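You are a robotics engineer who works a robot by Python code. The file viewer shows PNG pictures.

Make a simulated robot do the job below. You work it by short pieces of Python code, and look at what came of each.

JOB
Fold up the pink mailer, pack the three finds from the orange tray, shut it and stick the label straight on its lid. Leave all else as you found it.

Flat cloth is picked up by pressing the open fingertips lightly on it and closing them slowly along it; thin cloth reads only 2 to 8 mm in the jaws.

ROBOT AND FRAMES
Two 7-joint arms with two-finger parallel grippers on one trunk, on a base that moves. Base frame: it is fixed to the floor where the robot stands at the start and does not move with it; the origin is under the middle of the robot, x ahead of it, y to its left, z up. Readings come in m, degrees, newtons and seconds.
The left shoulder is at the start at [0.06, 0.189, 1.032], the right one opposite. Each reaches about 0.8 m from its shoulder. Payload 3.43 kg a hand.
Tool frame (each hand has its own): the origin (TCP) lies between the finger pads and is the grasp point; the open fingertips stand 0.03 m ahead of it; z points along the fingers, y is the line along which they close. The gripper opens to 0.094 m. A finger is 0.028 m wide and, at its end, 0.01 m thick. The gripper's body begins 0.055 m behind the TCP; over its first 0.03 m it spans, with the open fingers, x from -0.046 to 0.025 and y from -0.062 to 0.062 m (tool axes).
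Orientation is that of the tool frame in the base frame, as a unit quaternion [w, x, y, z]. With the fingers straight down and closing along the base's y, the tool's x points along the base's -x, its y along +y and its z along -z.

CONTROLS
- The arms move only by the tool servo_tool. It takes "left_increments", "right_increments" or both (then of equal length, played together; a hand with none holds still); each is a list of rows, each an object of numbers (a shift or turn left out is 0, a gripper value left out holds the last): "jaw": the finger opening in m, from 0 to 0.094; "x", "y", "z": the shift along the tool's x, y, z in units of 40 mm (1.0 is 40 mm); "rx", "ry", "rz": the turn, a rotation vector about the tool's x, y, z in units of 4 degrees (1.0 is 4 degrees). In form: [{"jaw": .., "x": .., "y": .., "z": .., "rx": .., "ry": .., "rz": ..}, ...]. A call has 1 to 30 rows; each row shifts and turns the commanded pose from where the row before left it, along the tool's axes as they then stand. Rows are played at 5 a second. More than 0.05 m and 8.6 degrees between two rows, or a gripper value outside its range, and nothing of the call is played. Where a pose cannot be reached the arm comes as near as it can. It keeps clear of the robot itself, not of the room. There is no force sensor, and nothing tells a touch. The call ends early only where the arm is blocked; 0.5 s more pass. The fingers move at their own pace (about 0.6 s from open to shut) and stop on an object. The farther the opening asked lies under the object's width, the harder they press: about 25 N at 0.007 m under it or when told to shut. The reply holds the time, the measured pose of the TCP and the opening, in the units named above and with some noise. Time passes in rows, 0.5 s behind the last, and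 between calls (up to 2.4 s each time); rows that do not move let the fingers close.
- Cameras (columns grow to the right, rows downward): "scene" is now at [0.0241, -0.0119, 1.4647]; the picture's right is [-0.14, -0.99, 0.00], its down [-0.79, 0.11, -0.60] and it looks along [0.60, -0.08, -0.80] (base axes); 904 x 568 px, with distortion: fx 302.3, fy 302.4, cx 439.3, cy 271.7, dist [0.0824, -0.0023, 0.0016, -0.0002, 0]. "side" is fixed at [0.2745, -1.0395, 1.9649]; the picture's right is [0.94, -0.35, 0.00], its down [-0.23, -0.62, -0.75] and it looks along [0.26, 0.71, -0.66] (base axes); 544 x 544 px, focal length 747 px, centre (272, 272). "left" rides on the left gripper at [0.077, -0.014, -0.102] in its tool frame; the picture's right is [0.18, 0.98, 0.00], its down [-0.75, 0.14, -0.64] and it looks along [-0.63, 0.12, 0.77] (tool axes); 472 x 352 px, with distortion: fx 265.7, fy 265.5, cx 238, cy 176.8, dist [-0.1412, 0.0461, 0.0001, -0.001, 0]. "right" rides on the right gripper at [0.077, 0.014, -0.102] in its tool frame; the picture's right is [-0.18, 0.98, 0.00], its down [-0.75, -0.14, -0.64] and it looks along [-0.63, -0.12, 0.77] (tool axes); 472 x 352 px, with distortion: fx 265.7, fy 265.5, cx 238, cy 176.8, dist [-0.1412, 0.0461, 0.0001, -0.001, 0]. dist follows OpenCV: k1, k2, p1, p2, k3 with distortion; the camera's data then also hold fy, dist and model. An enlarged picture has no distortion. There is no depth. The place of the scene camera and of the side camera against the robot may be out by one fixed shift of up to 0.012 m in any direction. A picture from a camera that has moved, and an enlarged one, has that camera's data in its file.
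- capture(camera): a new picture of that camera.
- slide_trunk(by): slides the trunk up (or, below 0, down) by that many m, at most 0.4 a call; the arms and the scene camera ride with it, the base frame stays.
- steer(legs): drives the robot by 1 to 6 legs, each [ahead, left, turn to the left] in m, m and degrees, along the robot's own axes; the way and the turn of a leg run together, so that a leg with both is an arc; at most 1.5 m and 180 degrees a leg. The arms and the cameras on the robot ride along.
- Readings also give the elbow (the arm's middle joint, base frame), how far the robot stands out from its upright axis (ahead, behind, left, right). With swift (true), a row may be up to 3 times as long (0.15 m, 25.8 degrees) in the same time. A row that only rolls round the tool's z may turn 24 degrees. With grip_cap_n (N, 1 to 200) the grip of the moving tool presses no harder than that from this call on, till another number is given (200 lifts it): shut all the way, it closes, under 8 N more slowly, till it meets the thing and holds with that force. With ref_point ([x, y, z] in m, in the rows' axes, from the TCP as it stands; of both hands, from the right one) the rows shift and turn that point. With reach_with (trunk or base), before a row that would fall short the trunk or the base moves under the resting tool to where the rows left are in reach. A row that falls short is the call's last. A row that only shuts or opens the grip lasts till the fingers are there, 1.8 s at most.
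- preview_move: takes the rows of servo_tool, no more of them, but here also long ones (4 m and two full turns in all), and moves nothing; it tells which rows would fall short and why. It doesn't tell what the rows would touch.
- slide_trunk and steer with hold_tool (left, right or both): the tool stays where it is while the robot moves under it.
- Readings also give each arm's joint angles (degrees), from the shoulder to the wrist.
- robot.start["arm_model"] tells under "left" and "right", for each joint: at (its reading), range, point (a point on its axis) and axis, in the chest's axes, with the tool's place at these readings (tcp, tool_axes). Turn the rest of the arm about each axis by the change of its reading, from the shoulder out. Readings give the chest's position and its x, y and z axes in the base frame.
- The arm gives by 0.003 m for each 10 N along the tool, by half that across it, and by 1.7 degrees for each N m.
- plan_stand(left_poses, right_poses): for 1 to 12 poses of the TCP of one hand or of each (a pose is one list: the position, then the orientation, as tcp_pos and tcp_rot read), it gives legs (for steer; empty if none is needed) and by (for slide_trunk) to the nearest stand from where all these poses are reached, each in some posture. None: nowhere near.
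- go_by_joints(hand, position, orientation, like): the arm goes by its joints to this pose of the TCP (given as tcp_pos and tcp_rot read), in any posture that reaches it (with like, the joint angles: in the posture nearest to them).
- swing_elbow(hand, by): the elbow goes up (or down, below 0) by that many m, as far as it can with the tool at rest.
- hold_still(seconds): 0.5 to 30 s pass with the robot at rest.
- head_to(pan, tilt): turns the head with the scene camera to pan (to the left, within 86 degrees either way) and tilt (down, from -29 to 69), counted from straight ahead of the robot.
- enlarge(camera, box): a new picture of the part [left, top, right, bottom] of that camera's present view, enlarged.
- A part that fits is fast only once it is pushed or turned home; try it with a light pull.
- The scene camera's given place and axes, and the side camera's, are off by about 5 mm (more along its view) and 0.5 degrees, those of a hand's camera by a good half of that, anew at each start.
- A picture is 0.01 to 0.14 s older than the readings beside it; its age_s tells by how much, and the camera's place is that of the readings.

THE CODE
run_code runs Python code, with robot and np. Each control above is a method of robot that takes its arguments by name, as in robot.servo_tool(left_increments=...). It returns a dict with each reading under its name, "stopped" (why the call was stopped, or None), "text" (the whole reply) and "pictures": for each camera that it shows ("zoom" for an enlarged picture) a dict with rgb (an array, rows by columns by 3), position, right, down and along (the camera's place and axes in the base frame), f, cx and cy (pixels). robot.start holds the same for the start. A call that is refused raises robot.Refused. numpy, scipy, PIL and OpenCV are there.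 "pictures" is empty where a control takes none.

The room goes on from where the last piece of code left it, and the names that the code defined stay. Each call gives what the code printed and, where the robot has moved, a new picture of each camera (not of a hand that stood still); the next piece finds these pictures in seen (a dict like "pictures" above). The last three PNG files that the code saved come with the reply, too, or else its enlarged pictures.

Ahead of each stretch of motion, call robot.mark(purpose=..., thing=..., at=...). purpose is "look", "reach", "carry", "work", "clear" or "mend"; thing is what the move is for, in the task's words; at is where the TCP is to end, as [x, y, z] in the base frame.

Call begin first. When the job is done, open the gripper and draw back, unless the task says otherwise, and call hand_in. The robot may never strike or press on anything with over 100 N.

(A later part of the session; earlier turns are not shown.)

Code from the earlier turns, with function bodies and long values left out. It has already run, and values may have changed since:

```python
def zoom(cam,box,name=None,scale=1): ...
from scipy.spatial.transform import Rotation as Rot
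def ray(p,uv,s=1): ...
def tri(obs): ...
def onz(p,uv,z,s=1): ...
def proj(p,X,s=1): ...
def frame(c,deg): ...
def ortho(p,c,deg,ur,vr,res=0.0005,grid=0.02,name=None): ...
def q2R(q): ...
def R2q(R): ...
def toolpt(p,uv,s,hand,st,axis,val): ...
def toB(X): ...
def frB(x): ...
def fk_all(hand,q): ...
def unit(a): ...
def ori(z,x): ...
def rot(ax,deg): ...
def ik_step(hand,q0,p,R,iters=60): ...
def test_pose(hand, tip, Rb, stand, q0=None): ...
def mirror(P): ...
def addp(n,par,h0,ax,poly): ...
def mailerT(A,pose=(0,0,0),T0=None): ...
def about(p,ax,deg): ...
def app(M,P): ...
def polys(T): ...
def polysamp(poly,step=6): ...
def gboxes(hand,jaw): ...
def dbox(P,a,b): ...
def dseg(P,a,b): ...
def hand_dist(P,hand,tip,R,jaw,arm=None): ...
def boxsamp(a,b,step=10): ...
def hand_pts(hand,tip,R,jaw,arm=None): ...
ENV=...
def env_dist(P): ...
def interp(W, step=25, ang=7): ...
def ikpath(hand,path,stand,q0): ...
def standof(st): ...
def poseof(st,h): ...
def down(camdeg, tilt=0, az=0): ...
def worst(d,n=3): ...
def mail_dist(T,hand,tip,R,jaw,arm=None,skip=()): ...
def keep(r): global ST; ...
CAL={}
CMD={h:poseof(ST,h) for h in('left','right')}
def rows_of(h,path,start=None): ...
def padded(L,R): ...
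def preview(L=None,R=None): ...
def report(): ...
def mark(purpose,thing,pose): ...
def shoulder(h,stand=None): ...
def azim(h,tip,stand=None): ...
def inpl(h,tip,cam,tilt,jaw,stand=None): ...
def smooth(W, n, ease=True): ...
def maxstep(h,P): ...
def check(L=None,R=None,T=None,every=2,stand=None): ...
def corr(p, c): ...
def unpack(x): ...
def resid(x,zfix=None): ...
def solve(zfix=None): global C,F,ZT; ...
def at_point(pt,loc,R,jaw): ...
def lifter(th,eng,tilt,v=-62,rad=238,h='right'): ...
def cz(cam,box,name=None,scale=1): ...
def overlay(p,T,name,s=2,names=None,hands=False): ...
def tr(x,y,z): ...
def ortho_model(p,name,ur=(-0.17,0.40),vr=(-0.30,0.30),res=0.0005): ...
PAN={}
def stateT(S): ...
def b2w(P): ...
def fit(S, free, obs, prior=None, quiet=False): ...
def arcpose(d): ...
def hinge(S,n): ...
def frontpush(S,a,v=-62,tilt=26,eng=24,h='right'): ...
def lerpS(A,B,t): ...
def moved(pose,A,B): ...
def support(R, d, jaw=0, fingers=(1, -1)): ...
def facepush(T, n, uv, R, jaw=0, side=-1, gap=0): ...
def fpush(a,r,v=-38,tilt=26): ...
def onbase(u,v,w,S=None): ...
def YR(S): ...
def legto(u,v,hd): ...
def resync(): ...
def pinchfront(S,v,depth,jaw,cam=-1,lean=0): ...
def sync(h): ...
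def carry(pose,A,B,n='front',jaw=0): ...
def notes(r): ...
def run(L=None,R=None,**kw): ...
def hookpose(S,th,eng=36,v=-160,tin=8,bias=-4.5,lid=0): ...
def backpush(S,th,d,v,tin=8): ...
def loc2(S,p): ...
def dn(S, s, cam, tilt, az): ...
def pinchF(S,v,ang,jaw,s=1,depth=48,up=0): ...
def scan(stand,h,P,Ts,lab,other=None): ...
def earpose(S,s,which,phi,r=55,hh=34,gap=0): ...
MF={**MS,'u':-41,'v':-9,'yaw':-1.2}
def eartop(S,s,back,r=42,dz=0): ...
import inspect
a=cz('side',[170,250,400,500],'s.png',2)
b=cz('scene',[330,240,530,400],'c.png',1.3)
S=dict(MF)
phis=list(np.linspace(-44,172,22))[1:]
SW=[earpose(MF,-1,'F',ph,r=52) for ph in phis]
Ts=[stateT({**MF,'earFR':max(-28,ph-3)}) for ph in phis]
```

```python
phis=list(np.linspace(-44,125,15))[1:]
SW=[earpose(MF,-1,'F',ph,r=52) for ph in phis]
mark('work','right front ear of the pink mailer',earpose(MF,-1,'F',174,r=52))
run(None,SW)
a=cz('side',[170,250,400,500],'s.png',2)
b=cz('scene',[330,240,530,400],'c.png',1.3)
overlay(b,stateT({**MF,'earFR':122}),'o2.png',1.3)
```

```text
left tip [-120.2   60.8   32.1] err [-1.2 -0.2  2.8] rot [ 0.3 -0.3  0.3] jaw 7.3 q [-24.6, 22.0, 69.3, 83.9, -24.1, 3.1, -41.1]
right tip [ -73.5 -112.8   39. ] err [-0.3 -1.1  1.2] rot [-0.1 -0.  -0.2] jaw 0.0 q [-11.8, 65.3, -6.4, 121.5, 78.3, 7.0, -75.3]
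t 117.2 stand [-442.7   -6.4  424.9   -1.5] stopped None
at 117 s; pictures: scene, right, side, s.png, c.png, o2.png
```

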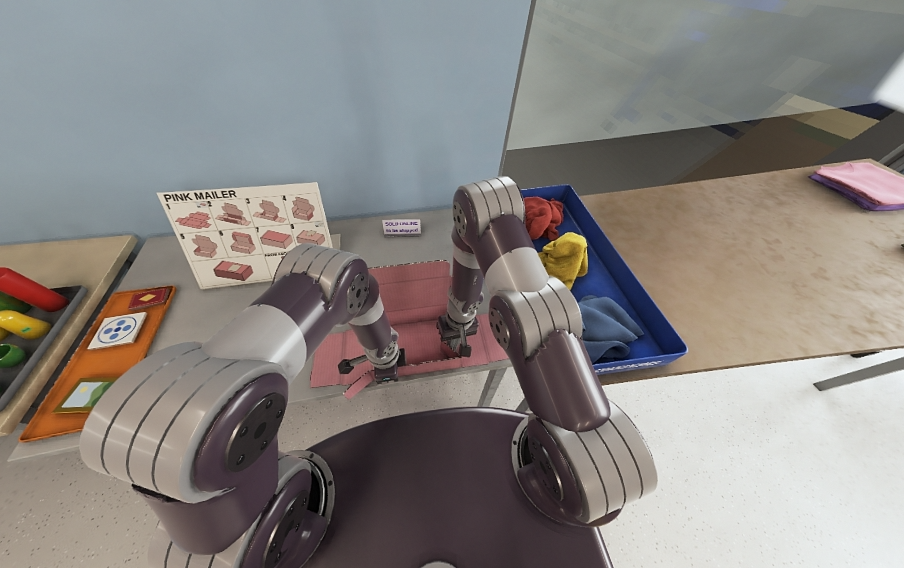

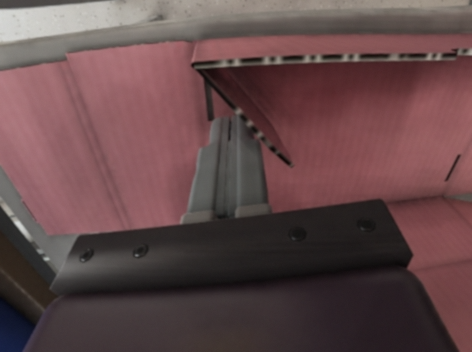

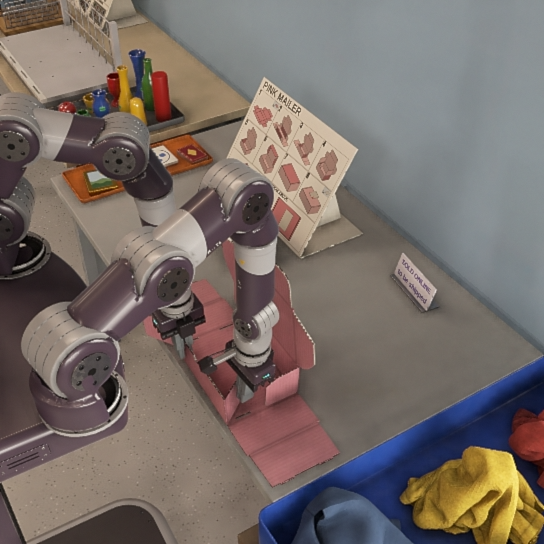

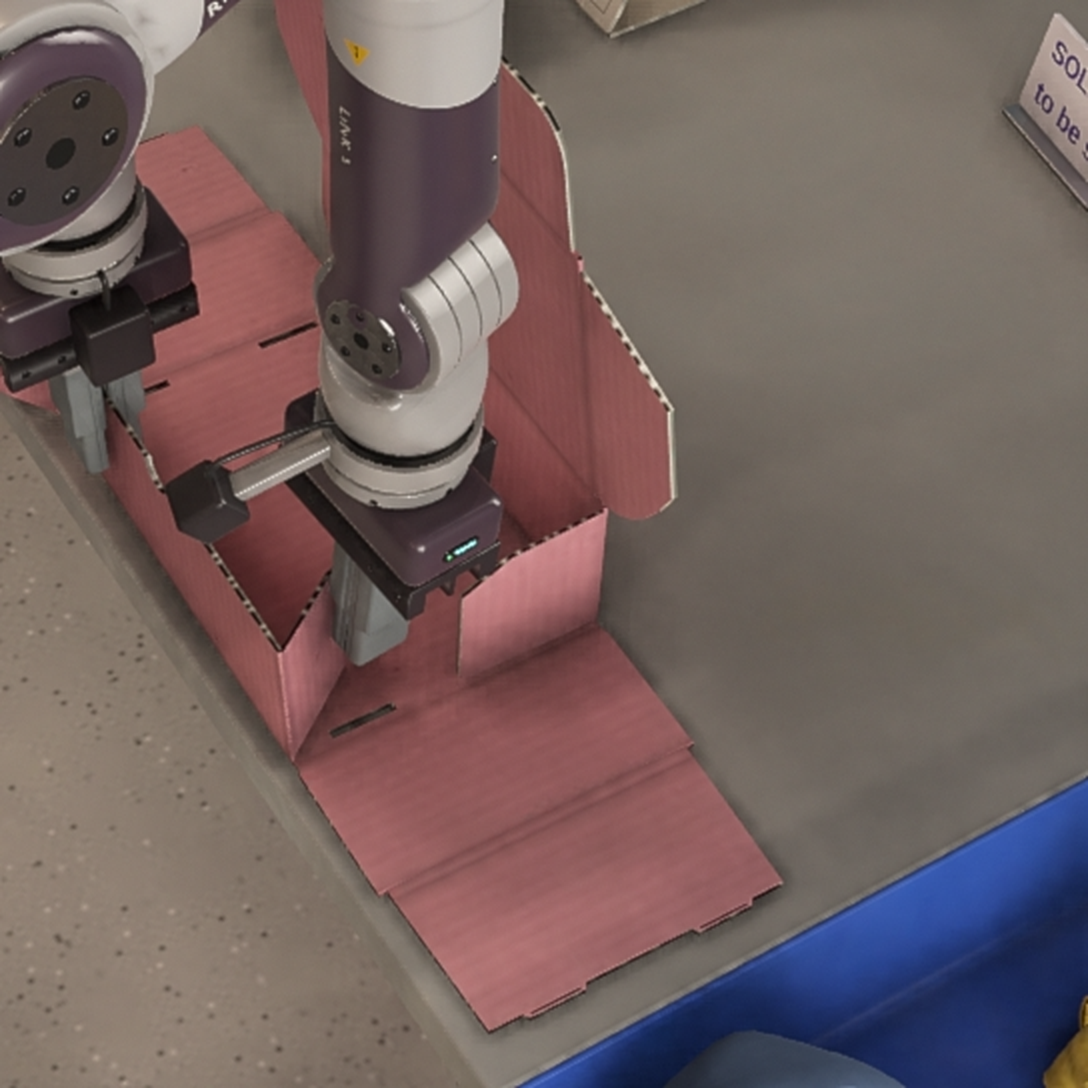

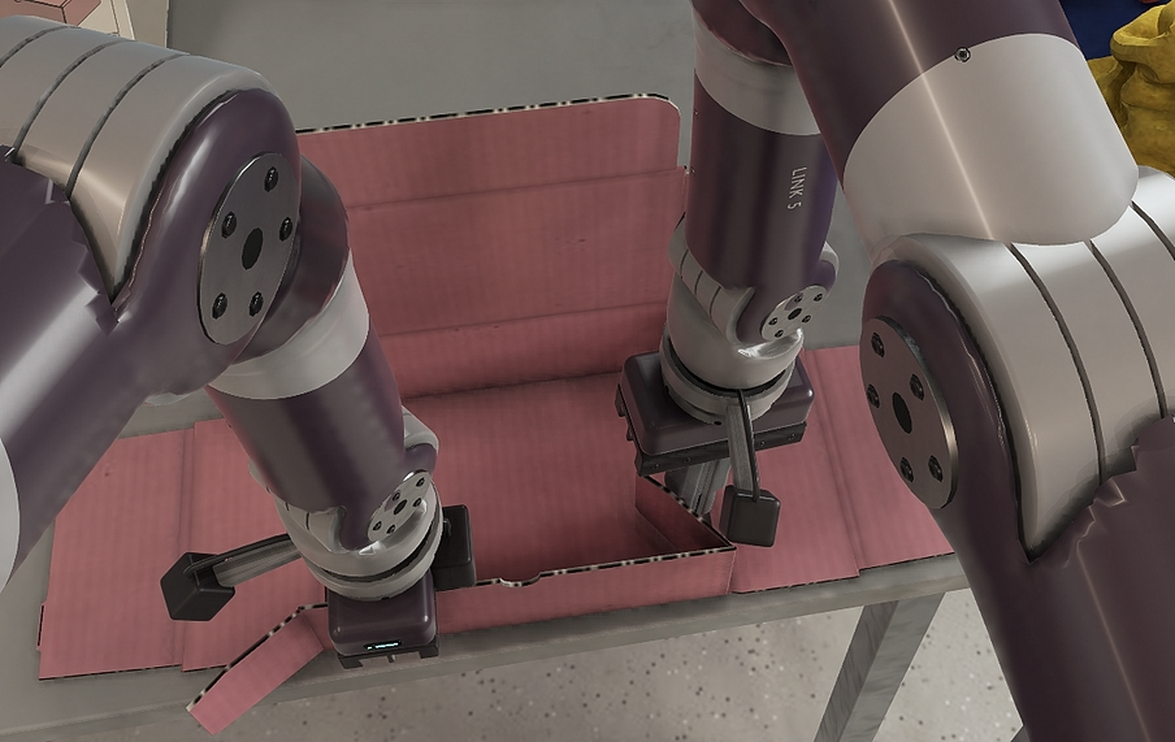

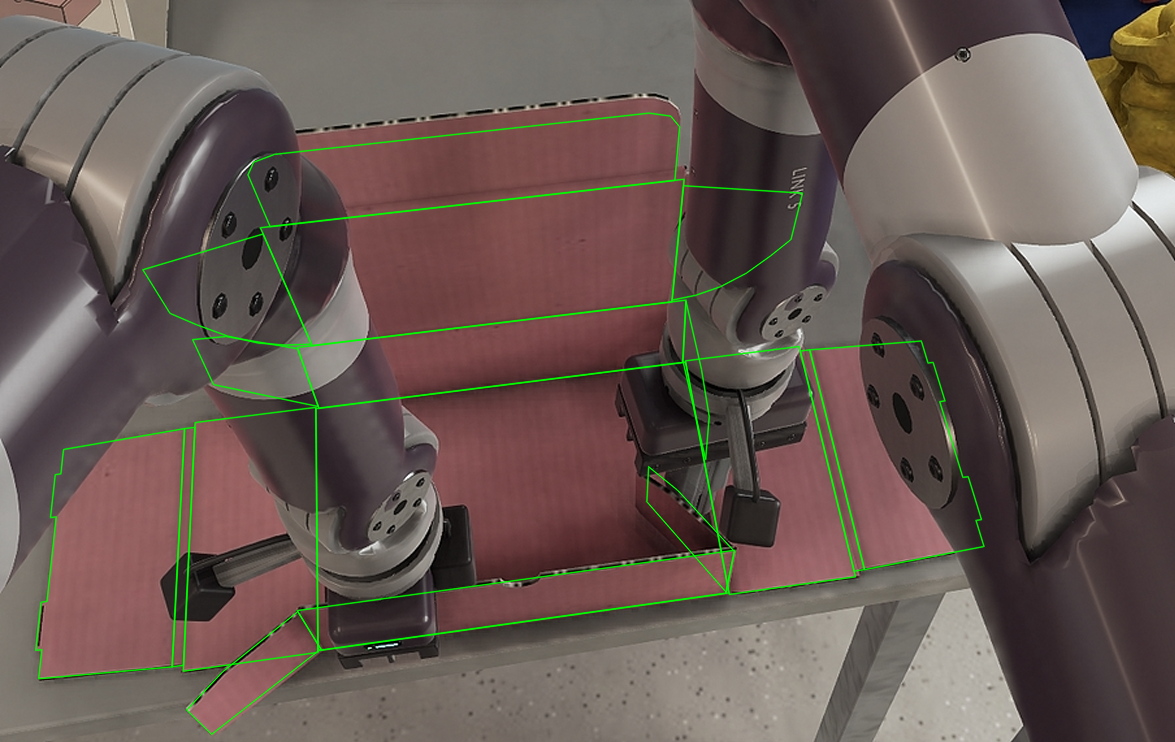

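```python
SW=[earpose(MF,-1,'F',ph,r=52) for ph in [137,149,160,168,172,172,172]]
run(None,SW)
print(np.round(poseof(ST,'left')[0],1))
b=cz('scene',[330,240,530,400],'c.png',1.3)
rr=cz('right',[100,20,400,244],'r.png',1.3)
```

```text
left tip [-120.2   60.9   32.1] err [-1.3 -0.1  2.8] rot [ 0.4 -0.4 -0. ] jaw 7.3 q [-24.6, 22.0, 69.2, 83.9, -24.1, 3.2, -41.2]
right tip [-100.6  -79.4   37.2] err [0.3 0.1 0.8] rot [ 0.  -0.   0.1] jaw 0.0 q [-19.7, 63.5, -2.9, 121.9, 86.9, 5.4, -68.3]
t 119.3 stand [-442.8   -6.2  424.9   -1.5] stopped None
[-120.2   60.9   32.1]
at 119 s; pictures: scene, right, side, c.png, r.png
```

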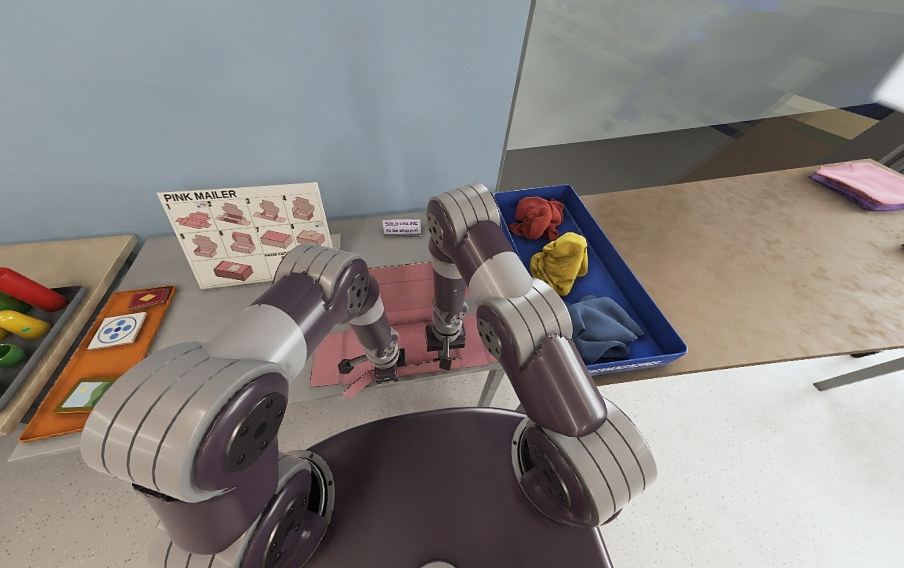

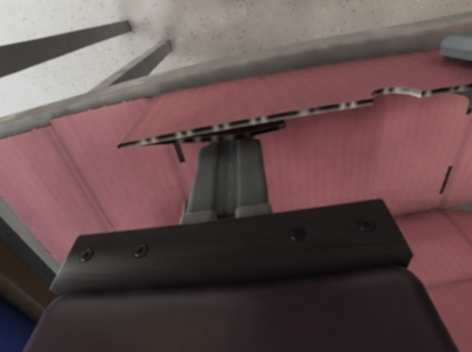

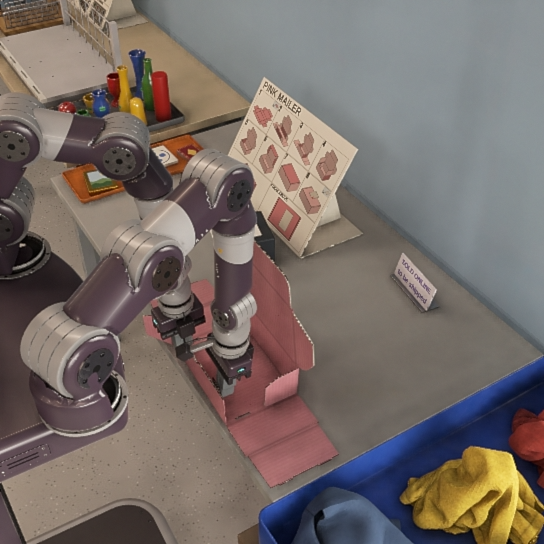

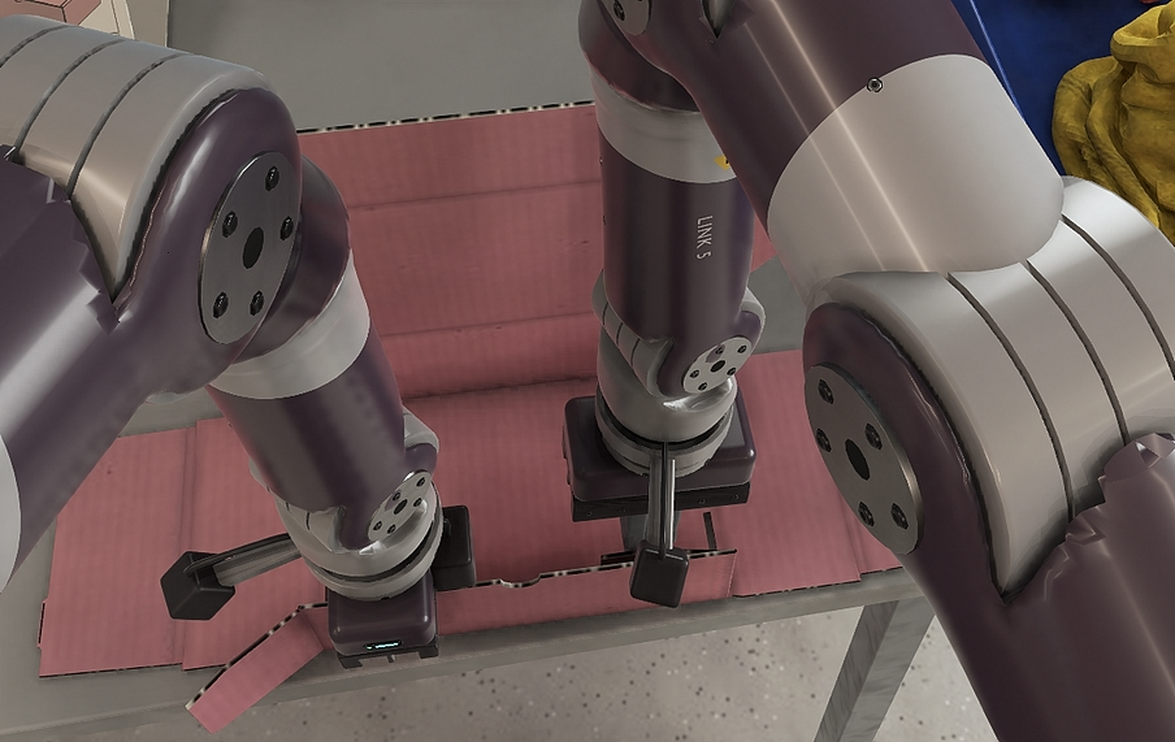

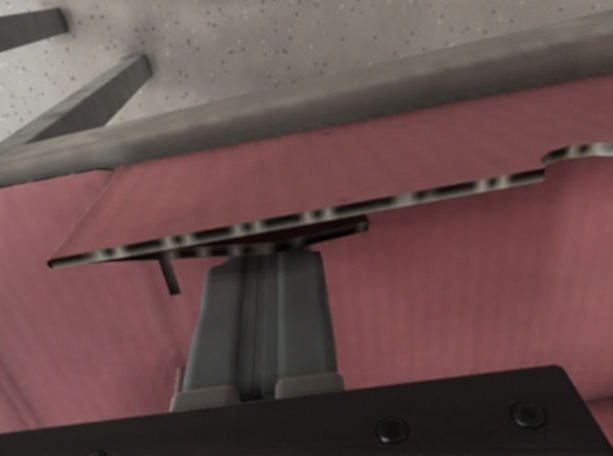

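```python
hp=hand_pts('right',np.zeros(3),np.eye(3),0)
print(type(hp))
if isinstance(hp,dict):
    for k,v in hp.items():
        v=np.array(v); print(k,v.shape,v.min(0).round(1),v.max(0).round(1))
else:
    print([ (type(x), getattr(x,'shape',None)) for x in hp])
T=stateT({'u':0,'v':0,'yaw':0,'roll':5}); print(type(T), T['base'].round(3))
T=stateT({'u':0,'v':0,'yaw':0,'roll':-5}); print(T['base'].round(3))
T=stateT({'u':0,'v':0,'yaw':0,'pitch':5}); print(T['base'].round(3))
T=stateT({'u':0,'v':0,'yaw':0,'outR':90,'spR':90,'inR':90}); print(T['base'].round(3)); print(polys(T)['inR'].round(1)); print(polys(T)['outR'].round(1))
print(ENV if len(str(ENV))<3000 else list(ENV))
print(CMD['left'])
print(down(180,0,0).round(2), down(0,0,0).round(2))
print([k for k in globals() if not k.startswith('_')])
```

```text
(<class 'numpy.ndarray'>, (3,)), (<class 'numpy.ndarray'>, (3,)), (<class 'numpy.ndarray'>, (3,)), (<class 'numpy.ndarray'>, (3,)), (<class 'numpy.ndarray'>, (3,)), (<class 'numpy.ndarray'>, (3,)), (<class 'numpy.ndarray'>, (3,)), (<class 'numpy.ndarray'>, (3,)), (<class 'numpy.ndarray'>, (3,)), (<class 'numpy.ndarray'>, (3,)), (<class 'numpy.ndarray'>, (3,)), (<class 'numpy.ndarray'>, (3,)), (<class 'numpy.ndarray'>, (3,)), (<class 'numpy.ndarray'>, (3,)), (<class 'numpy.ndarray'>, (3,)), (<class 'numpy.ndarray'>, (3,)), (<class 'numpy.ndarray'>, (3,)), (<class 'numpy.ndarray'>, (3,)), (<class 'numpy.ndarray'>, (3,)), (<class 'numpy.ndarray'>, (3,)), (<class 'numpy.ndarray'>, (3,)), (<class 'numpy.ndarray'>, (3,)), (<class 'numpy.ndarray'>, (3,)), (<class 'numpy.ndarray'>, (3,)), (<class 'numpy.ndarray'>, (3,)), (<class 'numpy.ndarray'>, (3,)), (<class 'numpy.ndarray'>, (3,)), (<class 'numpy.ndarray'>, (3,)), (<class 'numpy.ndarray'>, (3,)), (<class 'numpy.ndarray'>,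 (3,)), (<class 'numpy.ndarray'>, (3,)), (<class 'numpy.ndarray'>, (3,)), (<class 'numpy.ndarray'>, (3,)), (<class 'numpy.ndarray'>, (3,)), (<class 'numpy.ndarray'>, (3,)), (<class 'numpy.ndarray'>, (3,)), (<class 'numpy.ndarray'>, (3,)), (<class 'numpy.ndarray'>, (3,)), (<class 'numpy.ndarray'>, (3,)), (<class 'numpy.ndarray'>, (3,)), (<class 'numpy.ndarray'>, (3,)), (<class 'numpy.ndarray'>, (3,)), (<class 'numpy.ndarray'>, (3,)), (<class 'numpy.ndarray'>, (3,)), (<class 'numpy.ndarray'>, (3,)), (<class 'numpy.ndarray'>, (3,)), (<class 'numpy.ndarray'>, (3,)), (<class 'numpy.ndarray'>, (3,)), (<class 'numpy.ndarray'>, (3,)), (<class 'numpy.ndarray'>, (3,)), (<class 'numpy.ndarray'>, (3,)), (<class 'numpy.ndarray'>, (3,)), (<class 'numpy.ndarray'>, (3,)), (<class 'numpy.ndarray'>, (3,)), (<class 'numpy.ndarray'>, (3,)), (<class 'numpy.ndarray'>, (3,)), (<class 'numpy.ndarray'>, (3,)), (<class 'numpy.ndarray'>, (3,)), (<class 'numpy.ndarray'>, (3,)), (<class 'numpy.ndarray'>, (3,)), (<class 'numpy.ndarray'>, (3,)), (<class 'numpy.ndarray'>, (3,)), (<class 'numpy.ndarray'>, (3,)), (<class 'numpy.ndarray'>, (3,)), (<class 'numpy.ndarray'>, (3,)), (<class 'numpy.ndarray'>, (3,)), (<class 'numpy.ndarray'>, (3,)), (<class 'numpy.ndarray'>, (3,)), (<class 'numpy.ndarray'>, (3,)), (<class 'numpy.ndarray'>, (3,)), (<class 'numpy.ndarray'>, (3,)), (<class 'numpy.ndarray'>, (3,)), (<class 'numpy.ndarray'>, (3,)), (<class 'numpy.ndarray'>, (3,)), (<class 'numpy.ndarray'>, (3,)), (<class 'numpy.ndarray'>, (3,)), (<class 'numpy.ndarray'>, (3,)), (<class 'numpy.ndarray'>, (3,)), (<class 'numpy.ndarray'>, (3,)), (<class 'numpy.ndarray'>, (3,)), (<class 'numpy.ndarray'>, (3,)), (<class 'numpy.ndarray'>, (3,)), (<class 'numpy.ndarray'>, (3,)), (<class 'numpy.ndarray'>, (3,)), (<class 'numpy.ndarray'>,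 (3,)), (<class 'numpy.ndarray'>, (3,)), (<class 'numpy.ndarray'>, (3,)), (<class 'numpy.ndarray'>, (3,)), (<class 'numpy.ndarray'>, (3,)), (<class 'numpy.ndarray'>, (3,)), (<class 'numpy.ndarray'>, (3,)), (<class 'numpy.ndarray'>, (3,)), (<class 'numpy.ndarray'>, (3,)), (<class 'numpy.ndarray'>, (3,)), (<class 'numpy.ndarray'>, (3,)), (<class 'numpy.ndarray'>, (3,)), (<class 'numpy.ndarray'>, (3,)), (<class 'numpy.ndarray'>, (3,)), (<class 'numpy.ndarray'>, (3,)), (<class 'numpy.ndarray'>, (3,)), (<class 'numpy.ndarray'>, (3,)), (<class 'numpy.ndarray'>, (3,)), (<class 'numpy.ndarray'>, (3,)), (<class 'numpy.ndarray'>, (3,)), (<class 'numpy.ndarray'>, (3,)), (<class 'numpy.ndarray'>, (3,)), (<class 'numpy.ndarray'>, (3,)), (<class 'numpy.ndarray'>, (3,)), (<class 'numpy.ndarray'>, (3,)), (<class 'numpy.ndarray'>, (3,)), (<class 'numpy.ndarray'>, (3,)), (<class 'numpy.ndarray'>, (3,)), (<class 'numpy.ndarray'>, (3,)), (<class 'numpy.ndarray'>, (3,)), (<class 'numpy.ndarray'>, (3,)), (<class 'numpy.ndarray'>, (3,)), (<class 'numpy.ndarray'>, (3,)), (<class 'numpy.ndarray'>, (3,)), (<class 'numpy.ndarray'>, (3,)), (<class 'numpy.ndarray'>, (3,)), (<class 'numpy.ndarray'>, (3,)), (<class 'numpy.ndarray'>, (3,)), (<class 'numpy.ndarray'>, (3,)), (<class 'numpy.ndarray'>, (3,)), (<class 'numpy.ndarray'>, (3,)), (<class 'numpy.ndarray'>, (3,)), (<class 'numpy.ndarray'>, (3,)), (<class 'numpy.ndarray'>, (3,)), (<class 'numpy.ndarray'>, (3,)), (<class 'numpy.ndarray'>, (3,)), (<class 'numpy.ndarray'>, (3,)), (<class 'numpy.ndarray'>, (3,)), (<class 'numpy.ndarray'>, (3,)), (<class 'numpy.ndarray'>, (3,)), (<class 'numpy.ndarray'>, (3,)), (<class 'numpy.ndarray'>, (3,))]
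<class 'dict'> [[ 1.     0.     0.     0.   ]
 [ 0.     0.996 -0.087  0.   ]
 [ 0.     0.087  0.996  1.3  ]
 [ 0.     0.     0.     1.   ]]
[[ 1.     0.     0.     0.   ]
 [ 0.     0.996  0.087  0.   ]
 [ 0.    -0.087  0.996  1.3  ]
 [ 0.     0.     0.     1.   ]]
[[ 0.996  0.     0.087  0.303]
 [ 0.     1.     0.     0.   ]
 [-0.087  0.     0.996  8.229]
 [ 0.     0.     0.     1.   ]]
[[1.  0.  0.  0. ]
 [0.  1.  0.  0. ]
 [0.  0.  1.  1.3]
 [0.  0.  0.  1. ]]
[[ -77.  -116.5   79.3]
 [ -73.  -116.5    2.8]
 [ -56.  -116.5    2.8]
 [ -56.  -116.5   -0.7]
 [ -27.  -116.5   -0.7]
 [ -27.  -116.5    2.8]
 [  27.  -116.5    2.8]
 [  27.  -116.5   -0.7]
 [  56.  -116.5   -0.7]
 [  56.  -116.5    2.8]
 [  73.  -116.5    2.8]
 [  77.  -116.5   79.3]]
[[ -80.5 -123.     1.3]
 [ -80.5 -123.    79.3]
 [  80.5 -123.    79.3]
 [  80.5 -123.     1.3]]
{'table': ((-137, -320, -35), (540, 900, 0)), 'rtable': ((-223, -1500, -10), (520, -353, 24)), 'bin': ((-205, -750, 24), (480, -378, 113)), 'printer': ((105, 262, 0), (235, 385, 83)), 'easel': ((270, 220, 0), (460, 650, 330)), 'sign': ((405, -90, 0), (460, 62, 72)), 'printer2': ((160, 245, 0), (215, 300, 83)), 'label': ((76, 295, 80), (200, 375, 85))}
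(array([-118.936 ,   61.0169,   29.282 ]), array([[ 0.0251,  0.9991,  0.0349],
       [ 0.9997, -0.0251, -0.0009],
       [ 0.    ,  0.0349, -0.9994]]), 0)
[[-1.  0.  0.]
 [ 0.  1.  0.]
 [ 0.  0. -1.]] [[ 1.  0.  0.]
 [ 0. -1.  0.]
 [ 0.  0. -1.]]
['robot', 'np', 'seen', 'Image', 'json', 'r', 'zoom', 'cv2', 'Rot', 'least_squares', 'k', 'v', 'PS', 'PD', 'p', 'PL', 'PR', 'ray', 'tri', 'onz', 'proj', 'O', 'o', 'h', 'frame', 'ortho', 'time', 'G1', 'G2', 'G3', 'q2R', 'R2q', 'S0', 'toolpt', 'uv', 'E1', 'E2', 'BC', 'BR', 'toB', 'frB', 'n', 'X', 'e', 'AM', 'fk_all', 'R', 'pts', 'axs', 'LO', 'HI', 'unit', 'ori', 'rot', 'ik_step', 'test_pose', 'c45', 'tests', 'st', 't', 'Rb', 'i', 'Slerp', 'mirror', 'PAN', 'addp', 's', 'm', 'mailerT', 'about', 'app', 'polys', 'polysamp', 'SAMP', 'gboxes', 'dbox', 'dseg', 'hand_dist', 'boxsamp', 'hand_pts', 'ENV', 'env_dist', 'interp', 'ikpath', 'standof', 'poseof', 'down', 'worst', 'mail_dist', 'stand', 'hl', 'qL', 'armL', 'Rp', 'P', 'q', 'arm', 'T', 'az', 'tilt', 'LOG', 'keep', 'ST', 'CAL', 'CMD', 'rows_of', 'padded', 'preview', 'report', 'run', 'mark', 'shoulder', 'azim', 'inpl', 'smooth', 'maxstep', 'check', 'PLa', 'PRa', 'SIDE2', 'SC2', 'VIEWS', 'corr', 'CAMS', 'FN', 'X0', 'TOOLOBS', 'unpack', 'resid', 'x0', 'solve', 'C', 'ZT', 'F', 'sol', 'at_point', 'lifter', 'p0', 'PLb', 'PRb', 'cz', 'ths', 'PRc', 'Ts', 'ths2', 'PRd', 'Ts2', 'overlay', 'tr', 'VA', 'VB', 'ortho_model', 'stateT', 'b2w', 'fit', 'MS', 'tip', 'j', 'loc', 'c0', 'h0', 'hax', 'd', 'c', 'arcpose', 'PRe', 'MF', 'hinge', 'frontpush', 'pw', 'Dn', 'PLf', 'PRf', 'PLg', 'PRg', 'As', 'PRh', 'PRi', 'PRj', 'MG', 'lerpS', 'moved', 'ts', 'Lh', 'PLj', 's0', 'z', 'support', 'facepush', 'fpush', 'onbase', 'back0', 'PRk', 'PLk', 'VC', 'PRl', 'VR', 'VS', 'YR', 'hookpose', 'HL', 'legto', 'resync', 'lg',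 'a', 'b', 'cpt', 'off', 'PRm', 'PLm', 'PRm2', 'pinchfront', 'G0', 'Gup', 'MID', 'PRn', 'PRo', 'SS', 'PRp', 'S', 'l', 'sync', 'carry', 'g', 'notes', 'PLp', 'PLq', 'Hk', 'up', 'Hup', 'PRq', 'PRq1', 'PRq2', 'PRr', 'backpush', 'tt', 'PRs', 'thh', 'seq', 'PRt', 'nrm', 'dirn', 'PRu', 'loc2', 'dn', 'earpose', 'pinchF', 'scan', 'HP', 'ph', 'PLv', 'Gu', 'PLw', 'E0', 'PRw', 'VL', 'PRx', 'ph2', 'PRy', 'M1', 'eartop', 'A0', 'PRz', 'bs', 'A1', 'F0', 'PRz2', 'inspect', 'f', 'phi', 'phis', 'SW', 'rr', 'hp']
at 119 s; pictures: none, as the robot has not moved
```

```python
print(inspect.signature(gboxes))
try:
    print(gboxes('right',0))
except Exception as e:
    print(e); print(gboxes(0))
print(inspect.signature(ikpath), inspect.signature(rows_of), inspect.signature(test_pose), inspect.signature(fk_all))
print(CAL)
rr=cz('right',[150,80,330,240],'r.png',2)
ll=cz('left',[130,60,330,240],'l.png',2)
sd=cz('side',[150,300,280,430],'s.png',2)
```

```text
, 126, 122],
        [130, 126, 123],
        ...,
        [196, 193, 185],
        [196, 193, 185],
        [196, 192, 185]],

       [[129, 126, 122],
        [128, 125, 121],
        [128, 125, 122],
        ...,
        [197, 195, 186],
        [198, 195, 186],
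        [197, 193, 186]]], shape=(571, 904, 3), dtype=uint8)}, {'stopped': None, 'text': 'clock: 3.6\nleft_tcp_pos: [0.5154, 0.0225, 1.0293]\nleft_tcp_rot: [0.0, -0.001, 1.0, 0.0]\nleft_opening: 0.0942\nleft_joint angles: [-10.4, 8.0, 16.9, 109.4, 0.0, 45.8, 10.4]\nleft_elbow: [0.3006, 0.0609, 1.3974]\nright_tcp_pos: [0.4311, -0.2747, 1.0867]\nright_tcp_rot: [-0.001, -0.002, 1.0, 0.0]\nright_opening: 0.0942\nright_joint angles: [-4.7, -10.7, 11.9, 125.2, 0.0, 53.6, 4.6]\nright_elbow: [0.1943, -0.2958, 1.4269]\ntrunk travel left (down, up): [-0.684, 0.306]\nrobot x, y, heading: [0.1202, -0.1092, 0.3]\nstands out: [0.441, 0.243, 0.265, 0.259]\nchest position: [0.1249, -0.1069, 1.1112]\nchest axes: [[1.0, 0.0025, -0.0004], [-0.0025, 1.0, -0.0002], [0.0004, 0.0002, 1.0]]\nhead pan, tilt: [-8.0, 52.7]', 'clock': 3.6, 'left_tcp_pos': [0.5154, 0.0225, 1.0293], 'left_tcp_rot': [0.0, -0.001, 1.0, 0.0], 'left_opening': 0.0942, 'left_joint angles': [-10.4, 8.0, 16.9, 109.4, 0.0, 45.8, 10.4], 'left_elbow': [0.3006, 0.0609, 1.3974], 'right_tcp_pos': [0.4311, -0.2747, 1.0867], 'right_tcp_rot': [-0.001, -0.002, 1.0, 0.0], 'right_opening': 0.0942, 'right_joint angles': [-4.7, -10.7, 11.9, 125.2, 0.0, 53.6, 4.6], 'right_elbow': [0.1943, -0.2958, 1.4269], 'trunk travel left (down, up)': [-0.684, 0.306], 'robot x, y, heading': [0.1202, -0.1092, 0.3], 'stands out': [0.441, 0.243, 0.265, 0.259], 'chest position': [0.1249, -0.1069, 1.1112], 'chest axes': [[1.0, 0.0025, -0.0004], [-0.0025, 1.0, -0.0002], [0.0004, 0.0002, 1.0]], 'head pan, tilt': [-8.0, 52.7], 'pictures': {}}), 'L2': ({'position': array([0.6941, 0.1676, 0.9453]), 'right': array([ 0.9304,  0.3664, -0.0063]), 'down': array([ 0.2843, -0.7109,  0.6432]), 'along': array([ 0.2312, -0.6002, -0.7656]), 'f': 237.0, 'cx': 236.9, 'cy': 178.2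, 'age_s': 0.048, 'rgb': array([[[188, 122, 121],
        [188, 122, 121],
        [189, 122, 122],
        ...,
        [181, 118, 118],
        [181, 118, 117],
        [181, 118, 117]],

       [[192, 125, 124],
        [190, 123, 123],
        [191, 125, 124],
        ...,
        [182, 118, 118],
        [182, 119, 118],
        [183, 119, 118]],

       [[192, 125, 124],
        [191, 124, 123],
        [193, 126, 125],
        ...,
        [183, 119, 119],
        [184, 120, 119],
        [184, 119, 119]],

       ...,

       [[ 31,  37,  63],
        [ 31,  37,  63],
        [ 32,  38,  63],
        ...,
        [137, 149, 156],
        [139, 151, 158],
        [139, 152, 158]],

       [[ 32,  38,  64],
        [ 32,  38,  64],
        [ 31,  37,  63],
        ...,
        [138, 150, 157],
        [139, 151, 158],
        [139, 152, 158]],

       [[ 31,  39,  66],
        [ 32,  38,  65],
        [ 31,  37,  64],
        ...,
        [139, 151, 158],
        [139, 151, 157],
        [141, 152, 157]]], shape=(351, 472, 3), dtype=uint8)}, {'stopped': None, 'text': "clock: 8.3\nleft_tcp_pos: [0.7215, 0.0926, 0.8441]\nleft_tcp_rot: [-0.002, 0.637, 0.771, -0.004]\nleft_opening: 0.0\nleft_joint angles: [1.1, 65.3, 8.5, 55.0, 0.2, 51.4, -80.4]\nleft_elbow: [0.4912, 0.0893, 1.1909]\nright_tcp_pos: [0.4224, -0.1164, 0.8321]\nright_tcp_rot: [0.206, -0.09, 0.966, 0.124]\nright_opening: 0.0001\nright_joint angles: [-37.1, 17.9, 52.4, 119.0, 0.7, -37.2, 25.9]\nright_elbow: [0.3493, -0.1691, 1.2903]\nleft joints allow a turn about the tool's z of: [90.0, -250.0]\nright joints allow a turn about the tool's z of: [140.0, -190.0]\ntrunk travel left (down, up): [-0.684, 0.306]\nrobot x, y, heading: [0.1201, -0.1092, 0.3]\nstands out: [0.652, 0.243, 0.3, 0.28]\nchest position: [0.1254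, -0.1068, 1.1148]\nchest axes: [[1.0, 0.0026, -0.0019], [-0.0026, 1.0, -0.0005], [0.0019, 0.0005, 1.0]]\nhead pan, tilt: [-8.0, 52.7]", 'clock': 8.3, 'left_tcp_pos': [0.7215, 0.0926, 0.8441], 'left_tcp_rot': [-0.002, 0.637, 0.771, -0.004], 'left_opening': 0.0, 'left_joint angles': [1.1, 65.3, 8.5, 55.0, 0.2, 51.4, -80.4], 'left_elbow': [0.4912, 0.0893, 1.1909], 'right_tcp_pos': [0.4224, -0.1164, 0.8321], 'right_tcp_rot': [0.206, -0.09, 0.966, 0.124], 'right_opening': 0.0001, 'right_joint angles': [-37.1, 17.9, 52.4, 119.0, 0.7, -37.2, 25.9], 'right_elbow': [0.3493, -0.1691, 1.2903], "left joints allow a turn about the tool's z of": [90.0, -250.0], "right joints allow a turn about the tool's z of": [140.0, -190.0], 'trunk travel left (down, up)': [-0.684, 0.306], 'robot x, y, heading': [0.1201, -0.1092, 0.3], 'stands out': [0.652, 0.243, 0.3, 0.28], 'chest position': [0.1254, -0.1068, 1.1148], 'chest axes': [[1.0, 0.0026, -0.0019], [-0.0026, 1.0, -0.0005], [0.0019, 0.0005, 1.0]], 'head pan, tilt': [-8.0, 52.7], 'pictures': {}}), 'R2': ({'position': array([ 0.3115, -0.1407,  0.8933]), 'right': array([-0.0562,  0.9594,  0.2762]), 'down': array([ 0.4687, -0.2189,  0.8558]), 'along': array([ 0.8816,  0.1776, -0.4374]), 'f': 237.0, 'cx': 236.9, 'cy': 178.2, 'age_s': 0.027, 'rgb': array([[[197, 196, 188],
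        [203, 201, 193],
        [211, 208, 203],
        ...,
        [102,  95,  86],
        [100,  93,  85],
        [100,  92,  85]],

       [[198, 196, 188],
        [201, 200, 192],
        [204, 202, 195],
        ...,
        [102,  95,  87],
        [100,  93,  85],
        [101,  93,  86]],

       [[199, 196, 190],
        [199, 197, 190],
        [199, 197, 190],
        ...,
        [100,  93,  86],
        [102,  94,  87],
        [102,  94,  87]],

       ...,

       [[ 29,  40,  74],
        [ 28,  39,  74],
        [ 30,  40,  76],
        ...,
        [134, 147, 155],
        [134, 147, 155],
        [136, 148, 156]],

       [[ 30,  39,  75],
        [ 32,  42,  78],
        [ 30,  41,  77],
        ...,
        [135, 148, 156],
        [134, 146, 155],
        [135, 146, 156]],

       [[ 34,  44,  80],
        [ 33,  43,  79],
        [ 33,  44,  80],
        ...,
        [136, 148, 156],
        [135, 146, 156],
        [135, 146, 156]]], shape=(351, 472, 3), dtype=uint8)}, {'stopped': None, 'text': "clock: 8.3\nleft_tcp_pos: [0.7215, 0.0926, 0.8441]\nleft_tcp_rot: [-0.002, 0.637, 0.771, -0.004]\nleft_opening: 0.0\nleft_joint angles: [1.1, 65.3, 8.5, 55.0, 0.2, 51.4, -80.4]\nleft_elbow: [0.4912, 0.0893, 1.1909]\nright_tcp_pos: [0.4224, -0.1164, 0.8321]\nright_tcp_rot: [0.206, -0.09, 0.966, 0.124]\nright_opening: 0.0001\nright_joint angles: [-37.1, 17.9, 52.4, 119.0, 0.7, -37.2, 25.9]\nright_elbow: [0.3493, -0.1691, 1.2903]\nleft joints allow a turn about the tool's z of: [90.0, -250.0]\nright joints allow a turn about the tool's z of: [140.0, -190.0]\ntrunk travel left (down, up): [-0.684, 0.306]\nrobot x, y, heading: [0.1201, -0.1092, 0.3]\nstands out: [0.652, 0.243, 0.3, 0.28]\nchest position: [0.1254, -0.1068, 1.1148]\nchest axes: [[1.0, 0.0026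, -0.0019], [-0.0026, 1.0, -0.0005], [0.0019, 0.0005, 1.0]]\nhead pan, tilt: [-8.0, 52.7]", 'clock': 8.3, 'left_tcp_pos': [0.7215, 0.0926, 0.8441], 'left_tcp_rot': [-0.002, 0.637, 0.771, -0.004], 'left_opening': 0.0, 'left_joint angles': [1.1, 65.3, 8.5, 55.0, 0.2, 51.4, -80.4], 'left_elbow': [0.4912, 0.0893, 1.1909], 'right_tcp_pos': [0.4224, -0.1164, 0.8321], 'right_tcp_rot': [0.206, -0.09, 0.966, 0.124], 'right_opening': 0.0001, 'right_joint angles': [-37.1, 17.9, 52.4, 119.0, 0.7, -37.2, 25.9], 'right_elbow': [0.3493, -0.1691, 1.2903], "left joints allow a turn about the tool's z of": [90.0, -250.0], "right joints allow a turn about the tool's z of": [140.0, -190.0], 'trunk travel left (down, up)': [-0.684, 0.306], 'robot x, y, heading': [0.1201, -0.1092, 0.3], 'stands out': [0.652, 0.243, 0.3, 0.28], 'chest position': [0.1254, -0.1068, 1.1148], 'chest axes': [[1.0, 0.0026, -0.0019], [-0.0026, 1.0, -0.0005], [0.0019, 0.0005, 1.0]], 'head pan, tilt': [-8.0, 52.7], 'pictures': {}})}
at 119 s; pictures: r.png, l.png, s.png
```

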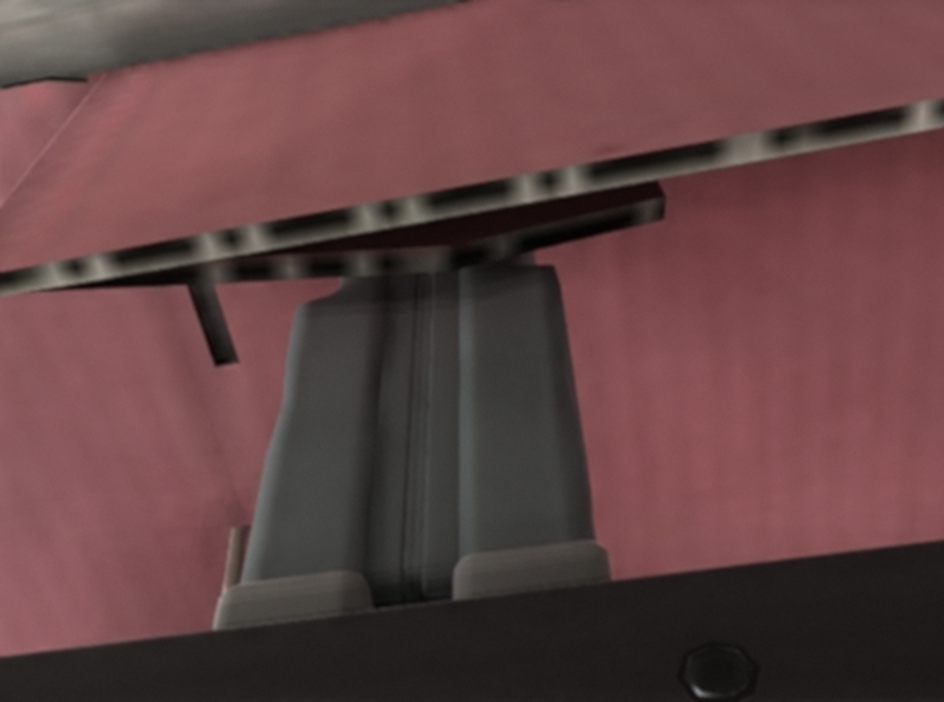

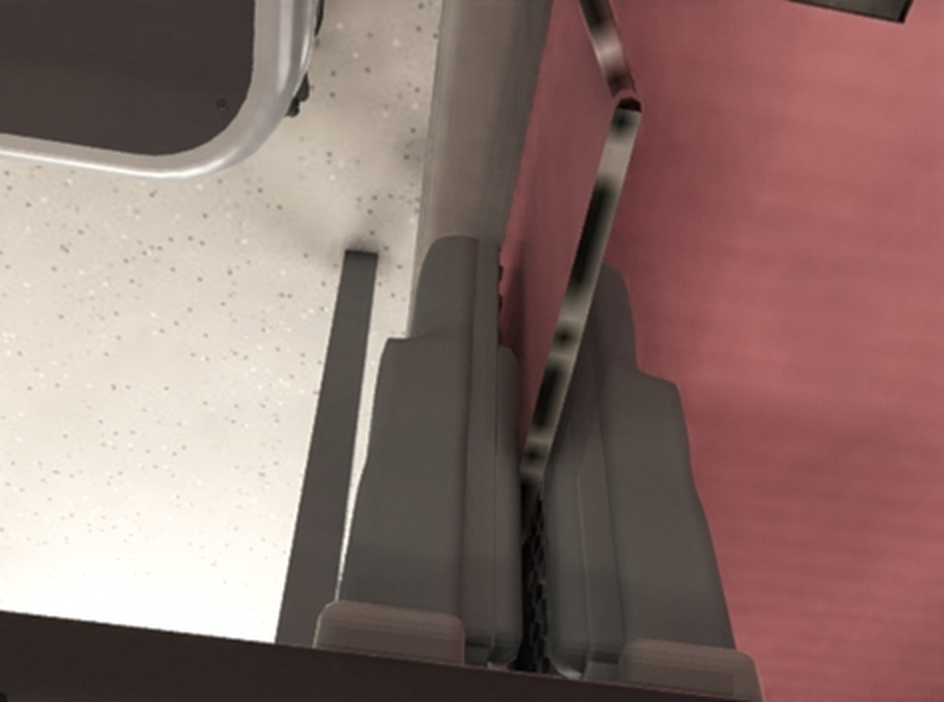

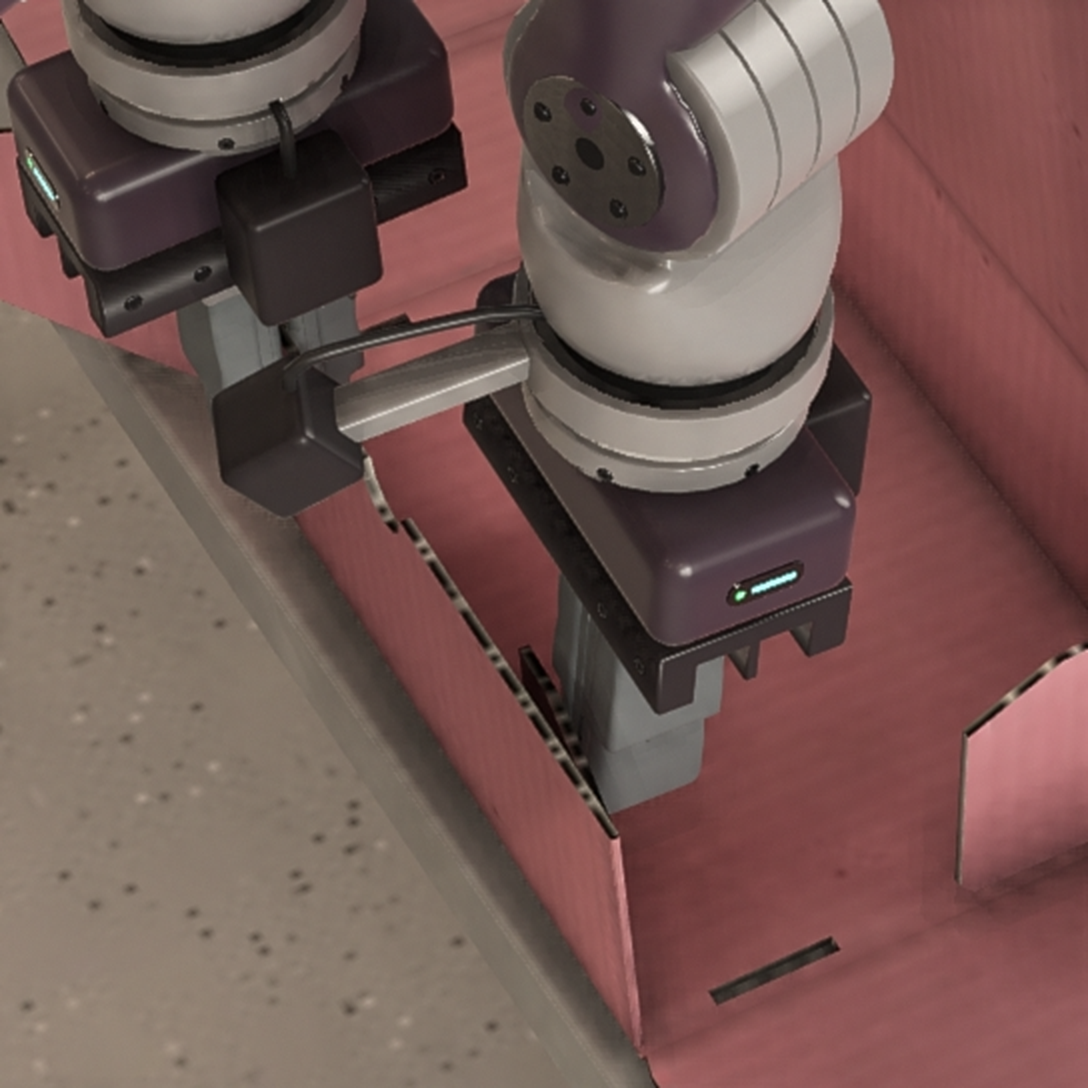

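```python
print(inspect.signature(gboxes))
print(str(gboxes('right',0))[:1500])
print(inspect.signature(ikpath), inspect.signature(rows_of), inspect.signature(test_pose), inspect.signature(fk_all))
for d in [(0,0,1),(0,1,0),(0,.707,.707),(0,.26,.966),(0,.966,.26),(1,0,0)]:
    print(d, support(np.eye(3),np.array(d,float)))
```

```text
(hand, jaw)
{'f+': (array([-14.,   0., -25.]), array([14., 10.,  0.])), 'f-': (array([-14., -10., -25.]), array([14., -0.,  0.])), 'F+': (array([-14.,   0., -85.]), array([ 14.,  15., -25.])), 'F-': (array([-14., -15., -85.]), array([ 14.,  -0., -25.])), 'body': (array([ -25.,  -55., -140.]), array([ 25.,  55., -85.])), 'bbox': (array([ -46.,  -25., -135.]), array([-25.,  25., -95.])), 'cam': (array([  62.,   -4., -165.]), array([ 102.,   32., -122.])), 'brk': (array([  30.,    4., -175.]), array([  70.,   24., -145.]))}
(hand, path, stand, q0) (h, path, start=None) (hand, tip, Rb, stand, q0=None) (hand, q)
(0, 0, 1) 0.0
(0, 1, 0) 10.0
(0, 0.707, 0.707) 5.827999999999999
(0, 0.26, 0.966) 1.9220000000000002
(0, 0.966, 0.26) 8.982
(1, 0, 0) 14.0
at 119 s; pictures: none, as the robot has not moved
```

```python
def flatS(S): return {**S,'roll':0,'pitch':0,'w':0}
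def sidept(S,s,u,a,w):
    T=stateT(flatS(S))['base']
    return app(T,np.array([u,s*(123-a),w-1.3]))
def sideR(S,s,t,fwd=0):
    R0=stateT(flatS(S))['base'][:3,:3]
    z=np.array([0,-s*np.sin(np.radians(t)),-np.cos(np.radians(t))]); x=np.array([-1.,0,0])
    Rl=np.stack([x,np.cross(z,x),z],1)
    Ry=Rot.from_euler('y',-fwd,degrees=True).as_matrix()
    return R0@Ry@Rl
def mv(pose,A,B,dw=0,n='base'):
    M=stateT(B)[n]@np.linalg.inv(stateT(A)[n])
    return (app(M,pose[0])+[0,0,dw],M[:3,:3]@pose[1],pose[2])
def rolled(S,s,rho):
    # side s raised, far flap edge on the table
    return {**S,'roll':s*rho,'w':287.5*np.sin(np.radians(rho))}
def edgepose(S,s,th,t,e=21,u=-8,push=0,rho=0,wedge=None):
    # finger's back under the flap edge; th = flap angle on the base, rho = roll of the base
    r=np.radians(rho); T=np.radians(th)+r; tt=np.radians(t)
    h=np.array([123*(1-np.cos(r)),1.3+(287.5+123)*np.sin(r)])
    dirn=np.array([-np.cos(T),np.sin(T)]); N=np.array([-np.sin(T),-np.cos(T)])
    z=np.array([np.sin(tt),-np.cos(tt)]); n=np.array([np.cos(tt),np.sin(tt)])
    if th+rho<=90-t:
        E=h+161*dirn+1.35*N
        tip=E+e*z-(10-push)*n
    else:
        P=h+(161-e)*dirn+1.35*N
        tip=P+(3-push)*N-7*n-3*z+3*z+0*z   # rounded corner, radius 3
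        tip=P+(3-push)*N-7*n+3*z+3*dirn
    return (sidept(S,s,u,tip[0],tip[1]),sideR(S,s,t),0)
MF['earFR']=86; MF['back']=86.5; MF['yaw']=-0.9; MF['u']=-40.3; MF['v']=-9.5
M0=dict(MF); M2={**MF,'u':-33,'v':30}; M1=rolled(M2,-1,5)
L0=CMD['left']; Lfree=(L0[0]+[0,0,2.3],L0[1],0)
back=[earpose(MF,-1,'F',ph,r=52) for ph in [164,150,134,118,102,86,70]]
E1=edgepose(M2,-1,0,28,rho=5,push=-14)
print('E1',E1[0].round(1), 'edge',polys(stateT(M1))['inR'][5].round(1))
W=[back[-1],(np.array([-72,-205,62.]),sideR(M2,-1,14),0),(np.array([-50,-262,72.]),sideR(M2,-1,20),0),(E1[0]+[0,-4,22],sideR(M2,-1,26),0),E1]
out=smooth(W,11)
PRa=back+out
n=len(PRa)
ks=[0]*(n-7)+[0.0,0.1,0.3,0.55,0.8,0.95,1]
SSs=[]; PLa=[]
for i,k in enumerate(ks):
    S=rolled({**M0,'u':M0['u']+k*(M2['u']-M0['u']),'v':M0['v']+k*(M2['v']-M0['v'])},-1,5*k)
    SSs.append(S)
    PLa.append(L0 if i<n-7 else mv(Lfree,M0,S))
Ts=[stateT({**S,'earFR':([164,150,134,118,102,86]+[86]*40)[i]}) for i,S in enumerate(SSs)]
check(PLa,PRa,Ts,1)
print(preview(PLa,PRa)['text'])
```

```text
E1 [ -45.6 -264.2   20. ] edge [ -64.4 -252.5   51.1]
left maxstep (np.float64(12.2), np.float64(1.2))
right maxstep (np.float64(33.4), np.float64(5.4))
 0 | L [-24  25  65  85 -23   2 -43] e0 table:29 front/F-:-2 base/f-:28 | R [-18  66  -7 122  75   6 -59] e0 table:35 earFR/f+:1 front/f+:16 | hh bbox:51
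 1 | L [-24  26  65  86 -23   2 -43] e0 table:29 front/F-:-2 base/f-:28 | R [-16  66  -6 121  68   7 -58] e0 table:35 earFR/F+:1 front/f+:26 | hh bbox:62
 2 | L [-24  26  65  86 -23   2 -43] e0 table:29 front/F-:-2 base/f-:28 | R [-13  64  -3 119  69   7 -64] e0 table:36 earFR/F+:0 earBR/F-:27 | hh bbox:77
 3 | L [-24  26  65  86 -23   2 -43] e0 table:29 front/F-:-2 base/f-:28 | R [-10  62   1 117  74   7 -75] e0 table:36 earFR/F+:1 earBR/F-:21 | hh bbox:91
 4 | L [-24  26  65  86 -24   2 -42] e0 table:29 front/F-:-2 base/f-:28 | R [ -8  58   9 113  81   8 -87] e0 table:36 earFR/F+:0 earBR/f-:21 | hh bbox:104
 5 | L [-24  26  65  86 -24   2 -42] e0 table:29 front/F-:-2 base/f-:28 | R [ -5  52  19 109  85   8 -97] e0 table:36 earFR/F+:-0 earBR/f+:27 | hh bbox:121
 6 | L [-24  26  65  86 -24   2 -42] e0 table:29 front/F-:-2 base/f-:28 | R [  -2   48   27  106   86    8 -103] e0 table:36 earFR/F+:14 outR/f-:35 | hh bbox:132
 7 | L [-24  26  65  86 -24   2 -42] e0 table:29 front/F-:-2 base/f-:28 | R [  -1   47   27  106   84    8 -101] e0 table:39 earFR/F+:17 outR/f-:37 | hh bbox:136
 8 | L [-24  26  65  86 -24   2 -42] e0 table:29 front/F-:-2 base/f-:28 | R [  1  47  26 107  83   9 -98] e0 table:43 earFR/F+:23 outR/f-:41 | hh bbox:143
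 9 | L [-24  26  65  86 -24   2 -42] e0 table:29 front/F-:-2 base/f-:28 | R [  3  48  23 109  81  11 -95] e0 table:48 earFR/f+:32 earBR/f+:47 | hh bbox:155
10 | L [-24  26  65  86 -24   2 -42] e0 table:29 front/F-:-2 base/f-:28 | R [  7  49  19 111  78  12 -90] e0 table:55 earFR/f+:46 outR/f-:53 | hh bbox:171
11 | L [-24  25  65  86 -24   2 -42] e0 table:31 front/F-:-2 base/f-:30 | R [ 11  51  14 113  72  15 -84] e0 table:61 inR/f-:59 spR/f-:59 | hh bbox:191
12 | L [-23  26  63  89 -24   1 -43] e0 table:33 front/F-:-2 base/f-:30 | R [ 17  56   6 113  58  19 -75] e0 bin:65 inR/f-:60 spR/f+:68 | hh bbox:231
13 | L [-20  28  59  93 -25  -2 -45] e0 table:37 front/F-:-2 base/f-:30 | R [ 22  58   3 110  49  24 -70] e0 bin:41 inR/f-:53 spR/f+:77 | hh bbox:269
14 | L [-17  30  53  98 -28  -4 -45] e0 table:41 front/F-:-2 base/f-:30 | R [ 24  63   3 105  49  29 -72] e0 bin:23 inR/f-:24 spR/f+:72 | hh bbox:294
15 | L [-14  31  49 102 -31  -7 -45] e0 table:45 front/F-:-2 base/f-:30 | R [ 26  67   3 101  50  31 -74] e0 bin:10 inR/f+:0 spR/f+:75 | hh bbox:312
16 | L [-12  32  47 104 -34  -8 -44] e0 table:48 front/F-:-2 base/f-:30 | R [ 26  69   3  99  51  32 -75] e0 bin:5 inR/f+:9 spR/f+:80 | hh bbox:320
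17 | L [-11  32  46 105 -35  -8 -44] e0 table:49 front/F-:-2 base/f-:30 | R [ 26  70   3  98  51  33 -76] e0 bin:4 inR/F+:8 spR/f+:81 | hh bbox:322
PREVIEW every row is in reach
every row is in reach
at 119 s; pictures: scene, side
```

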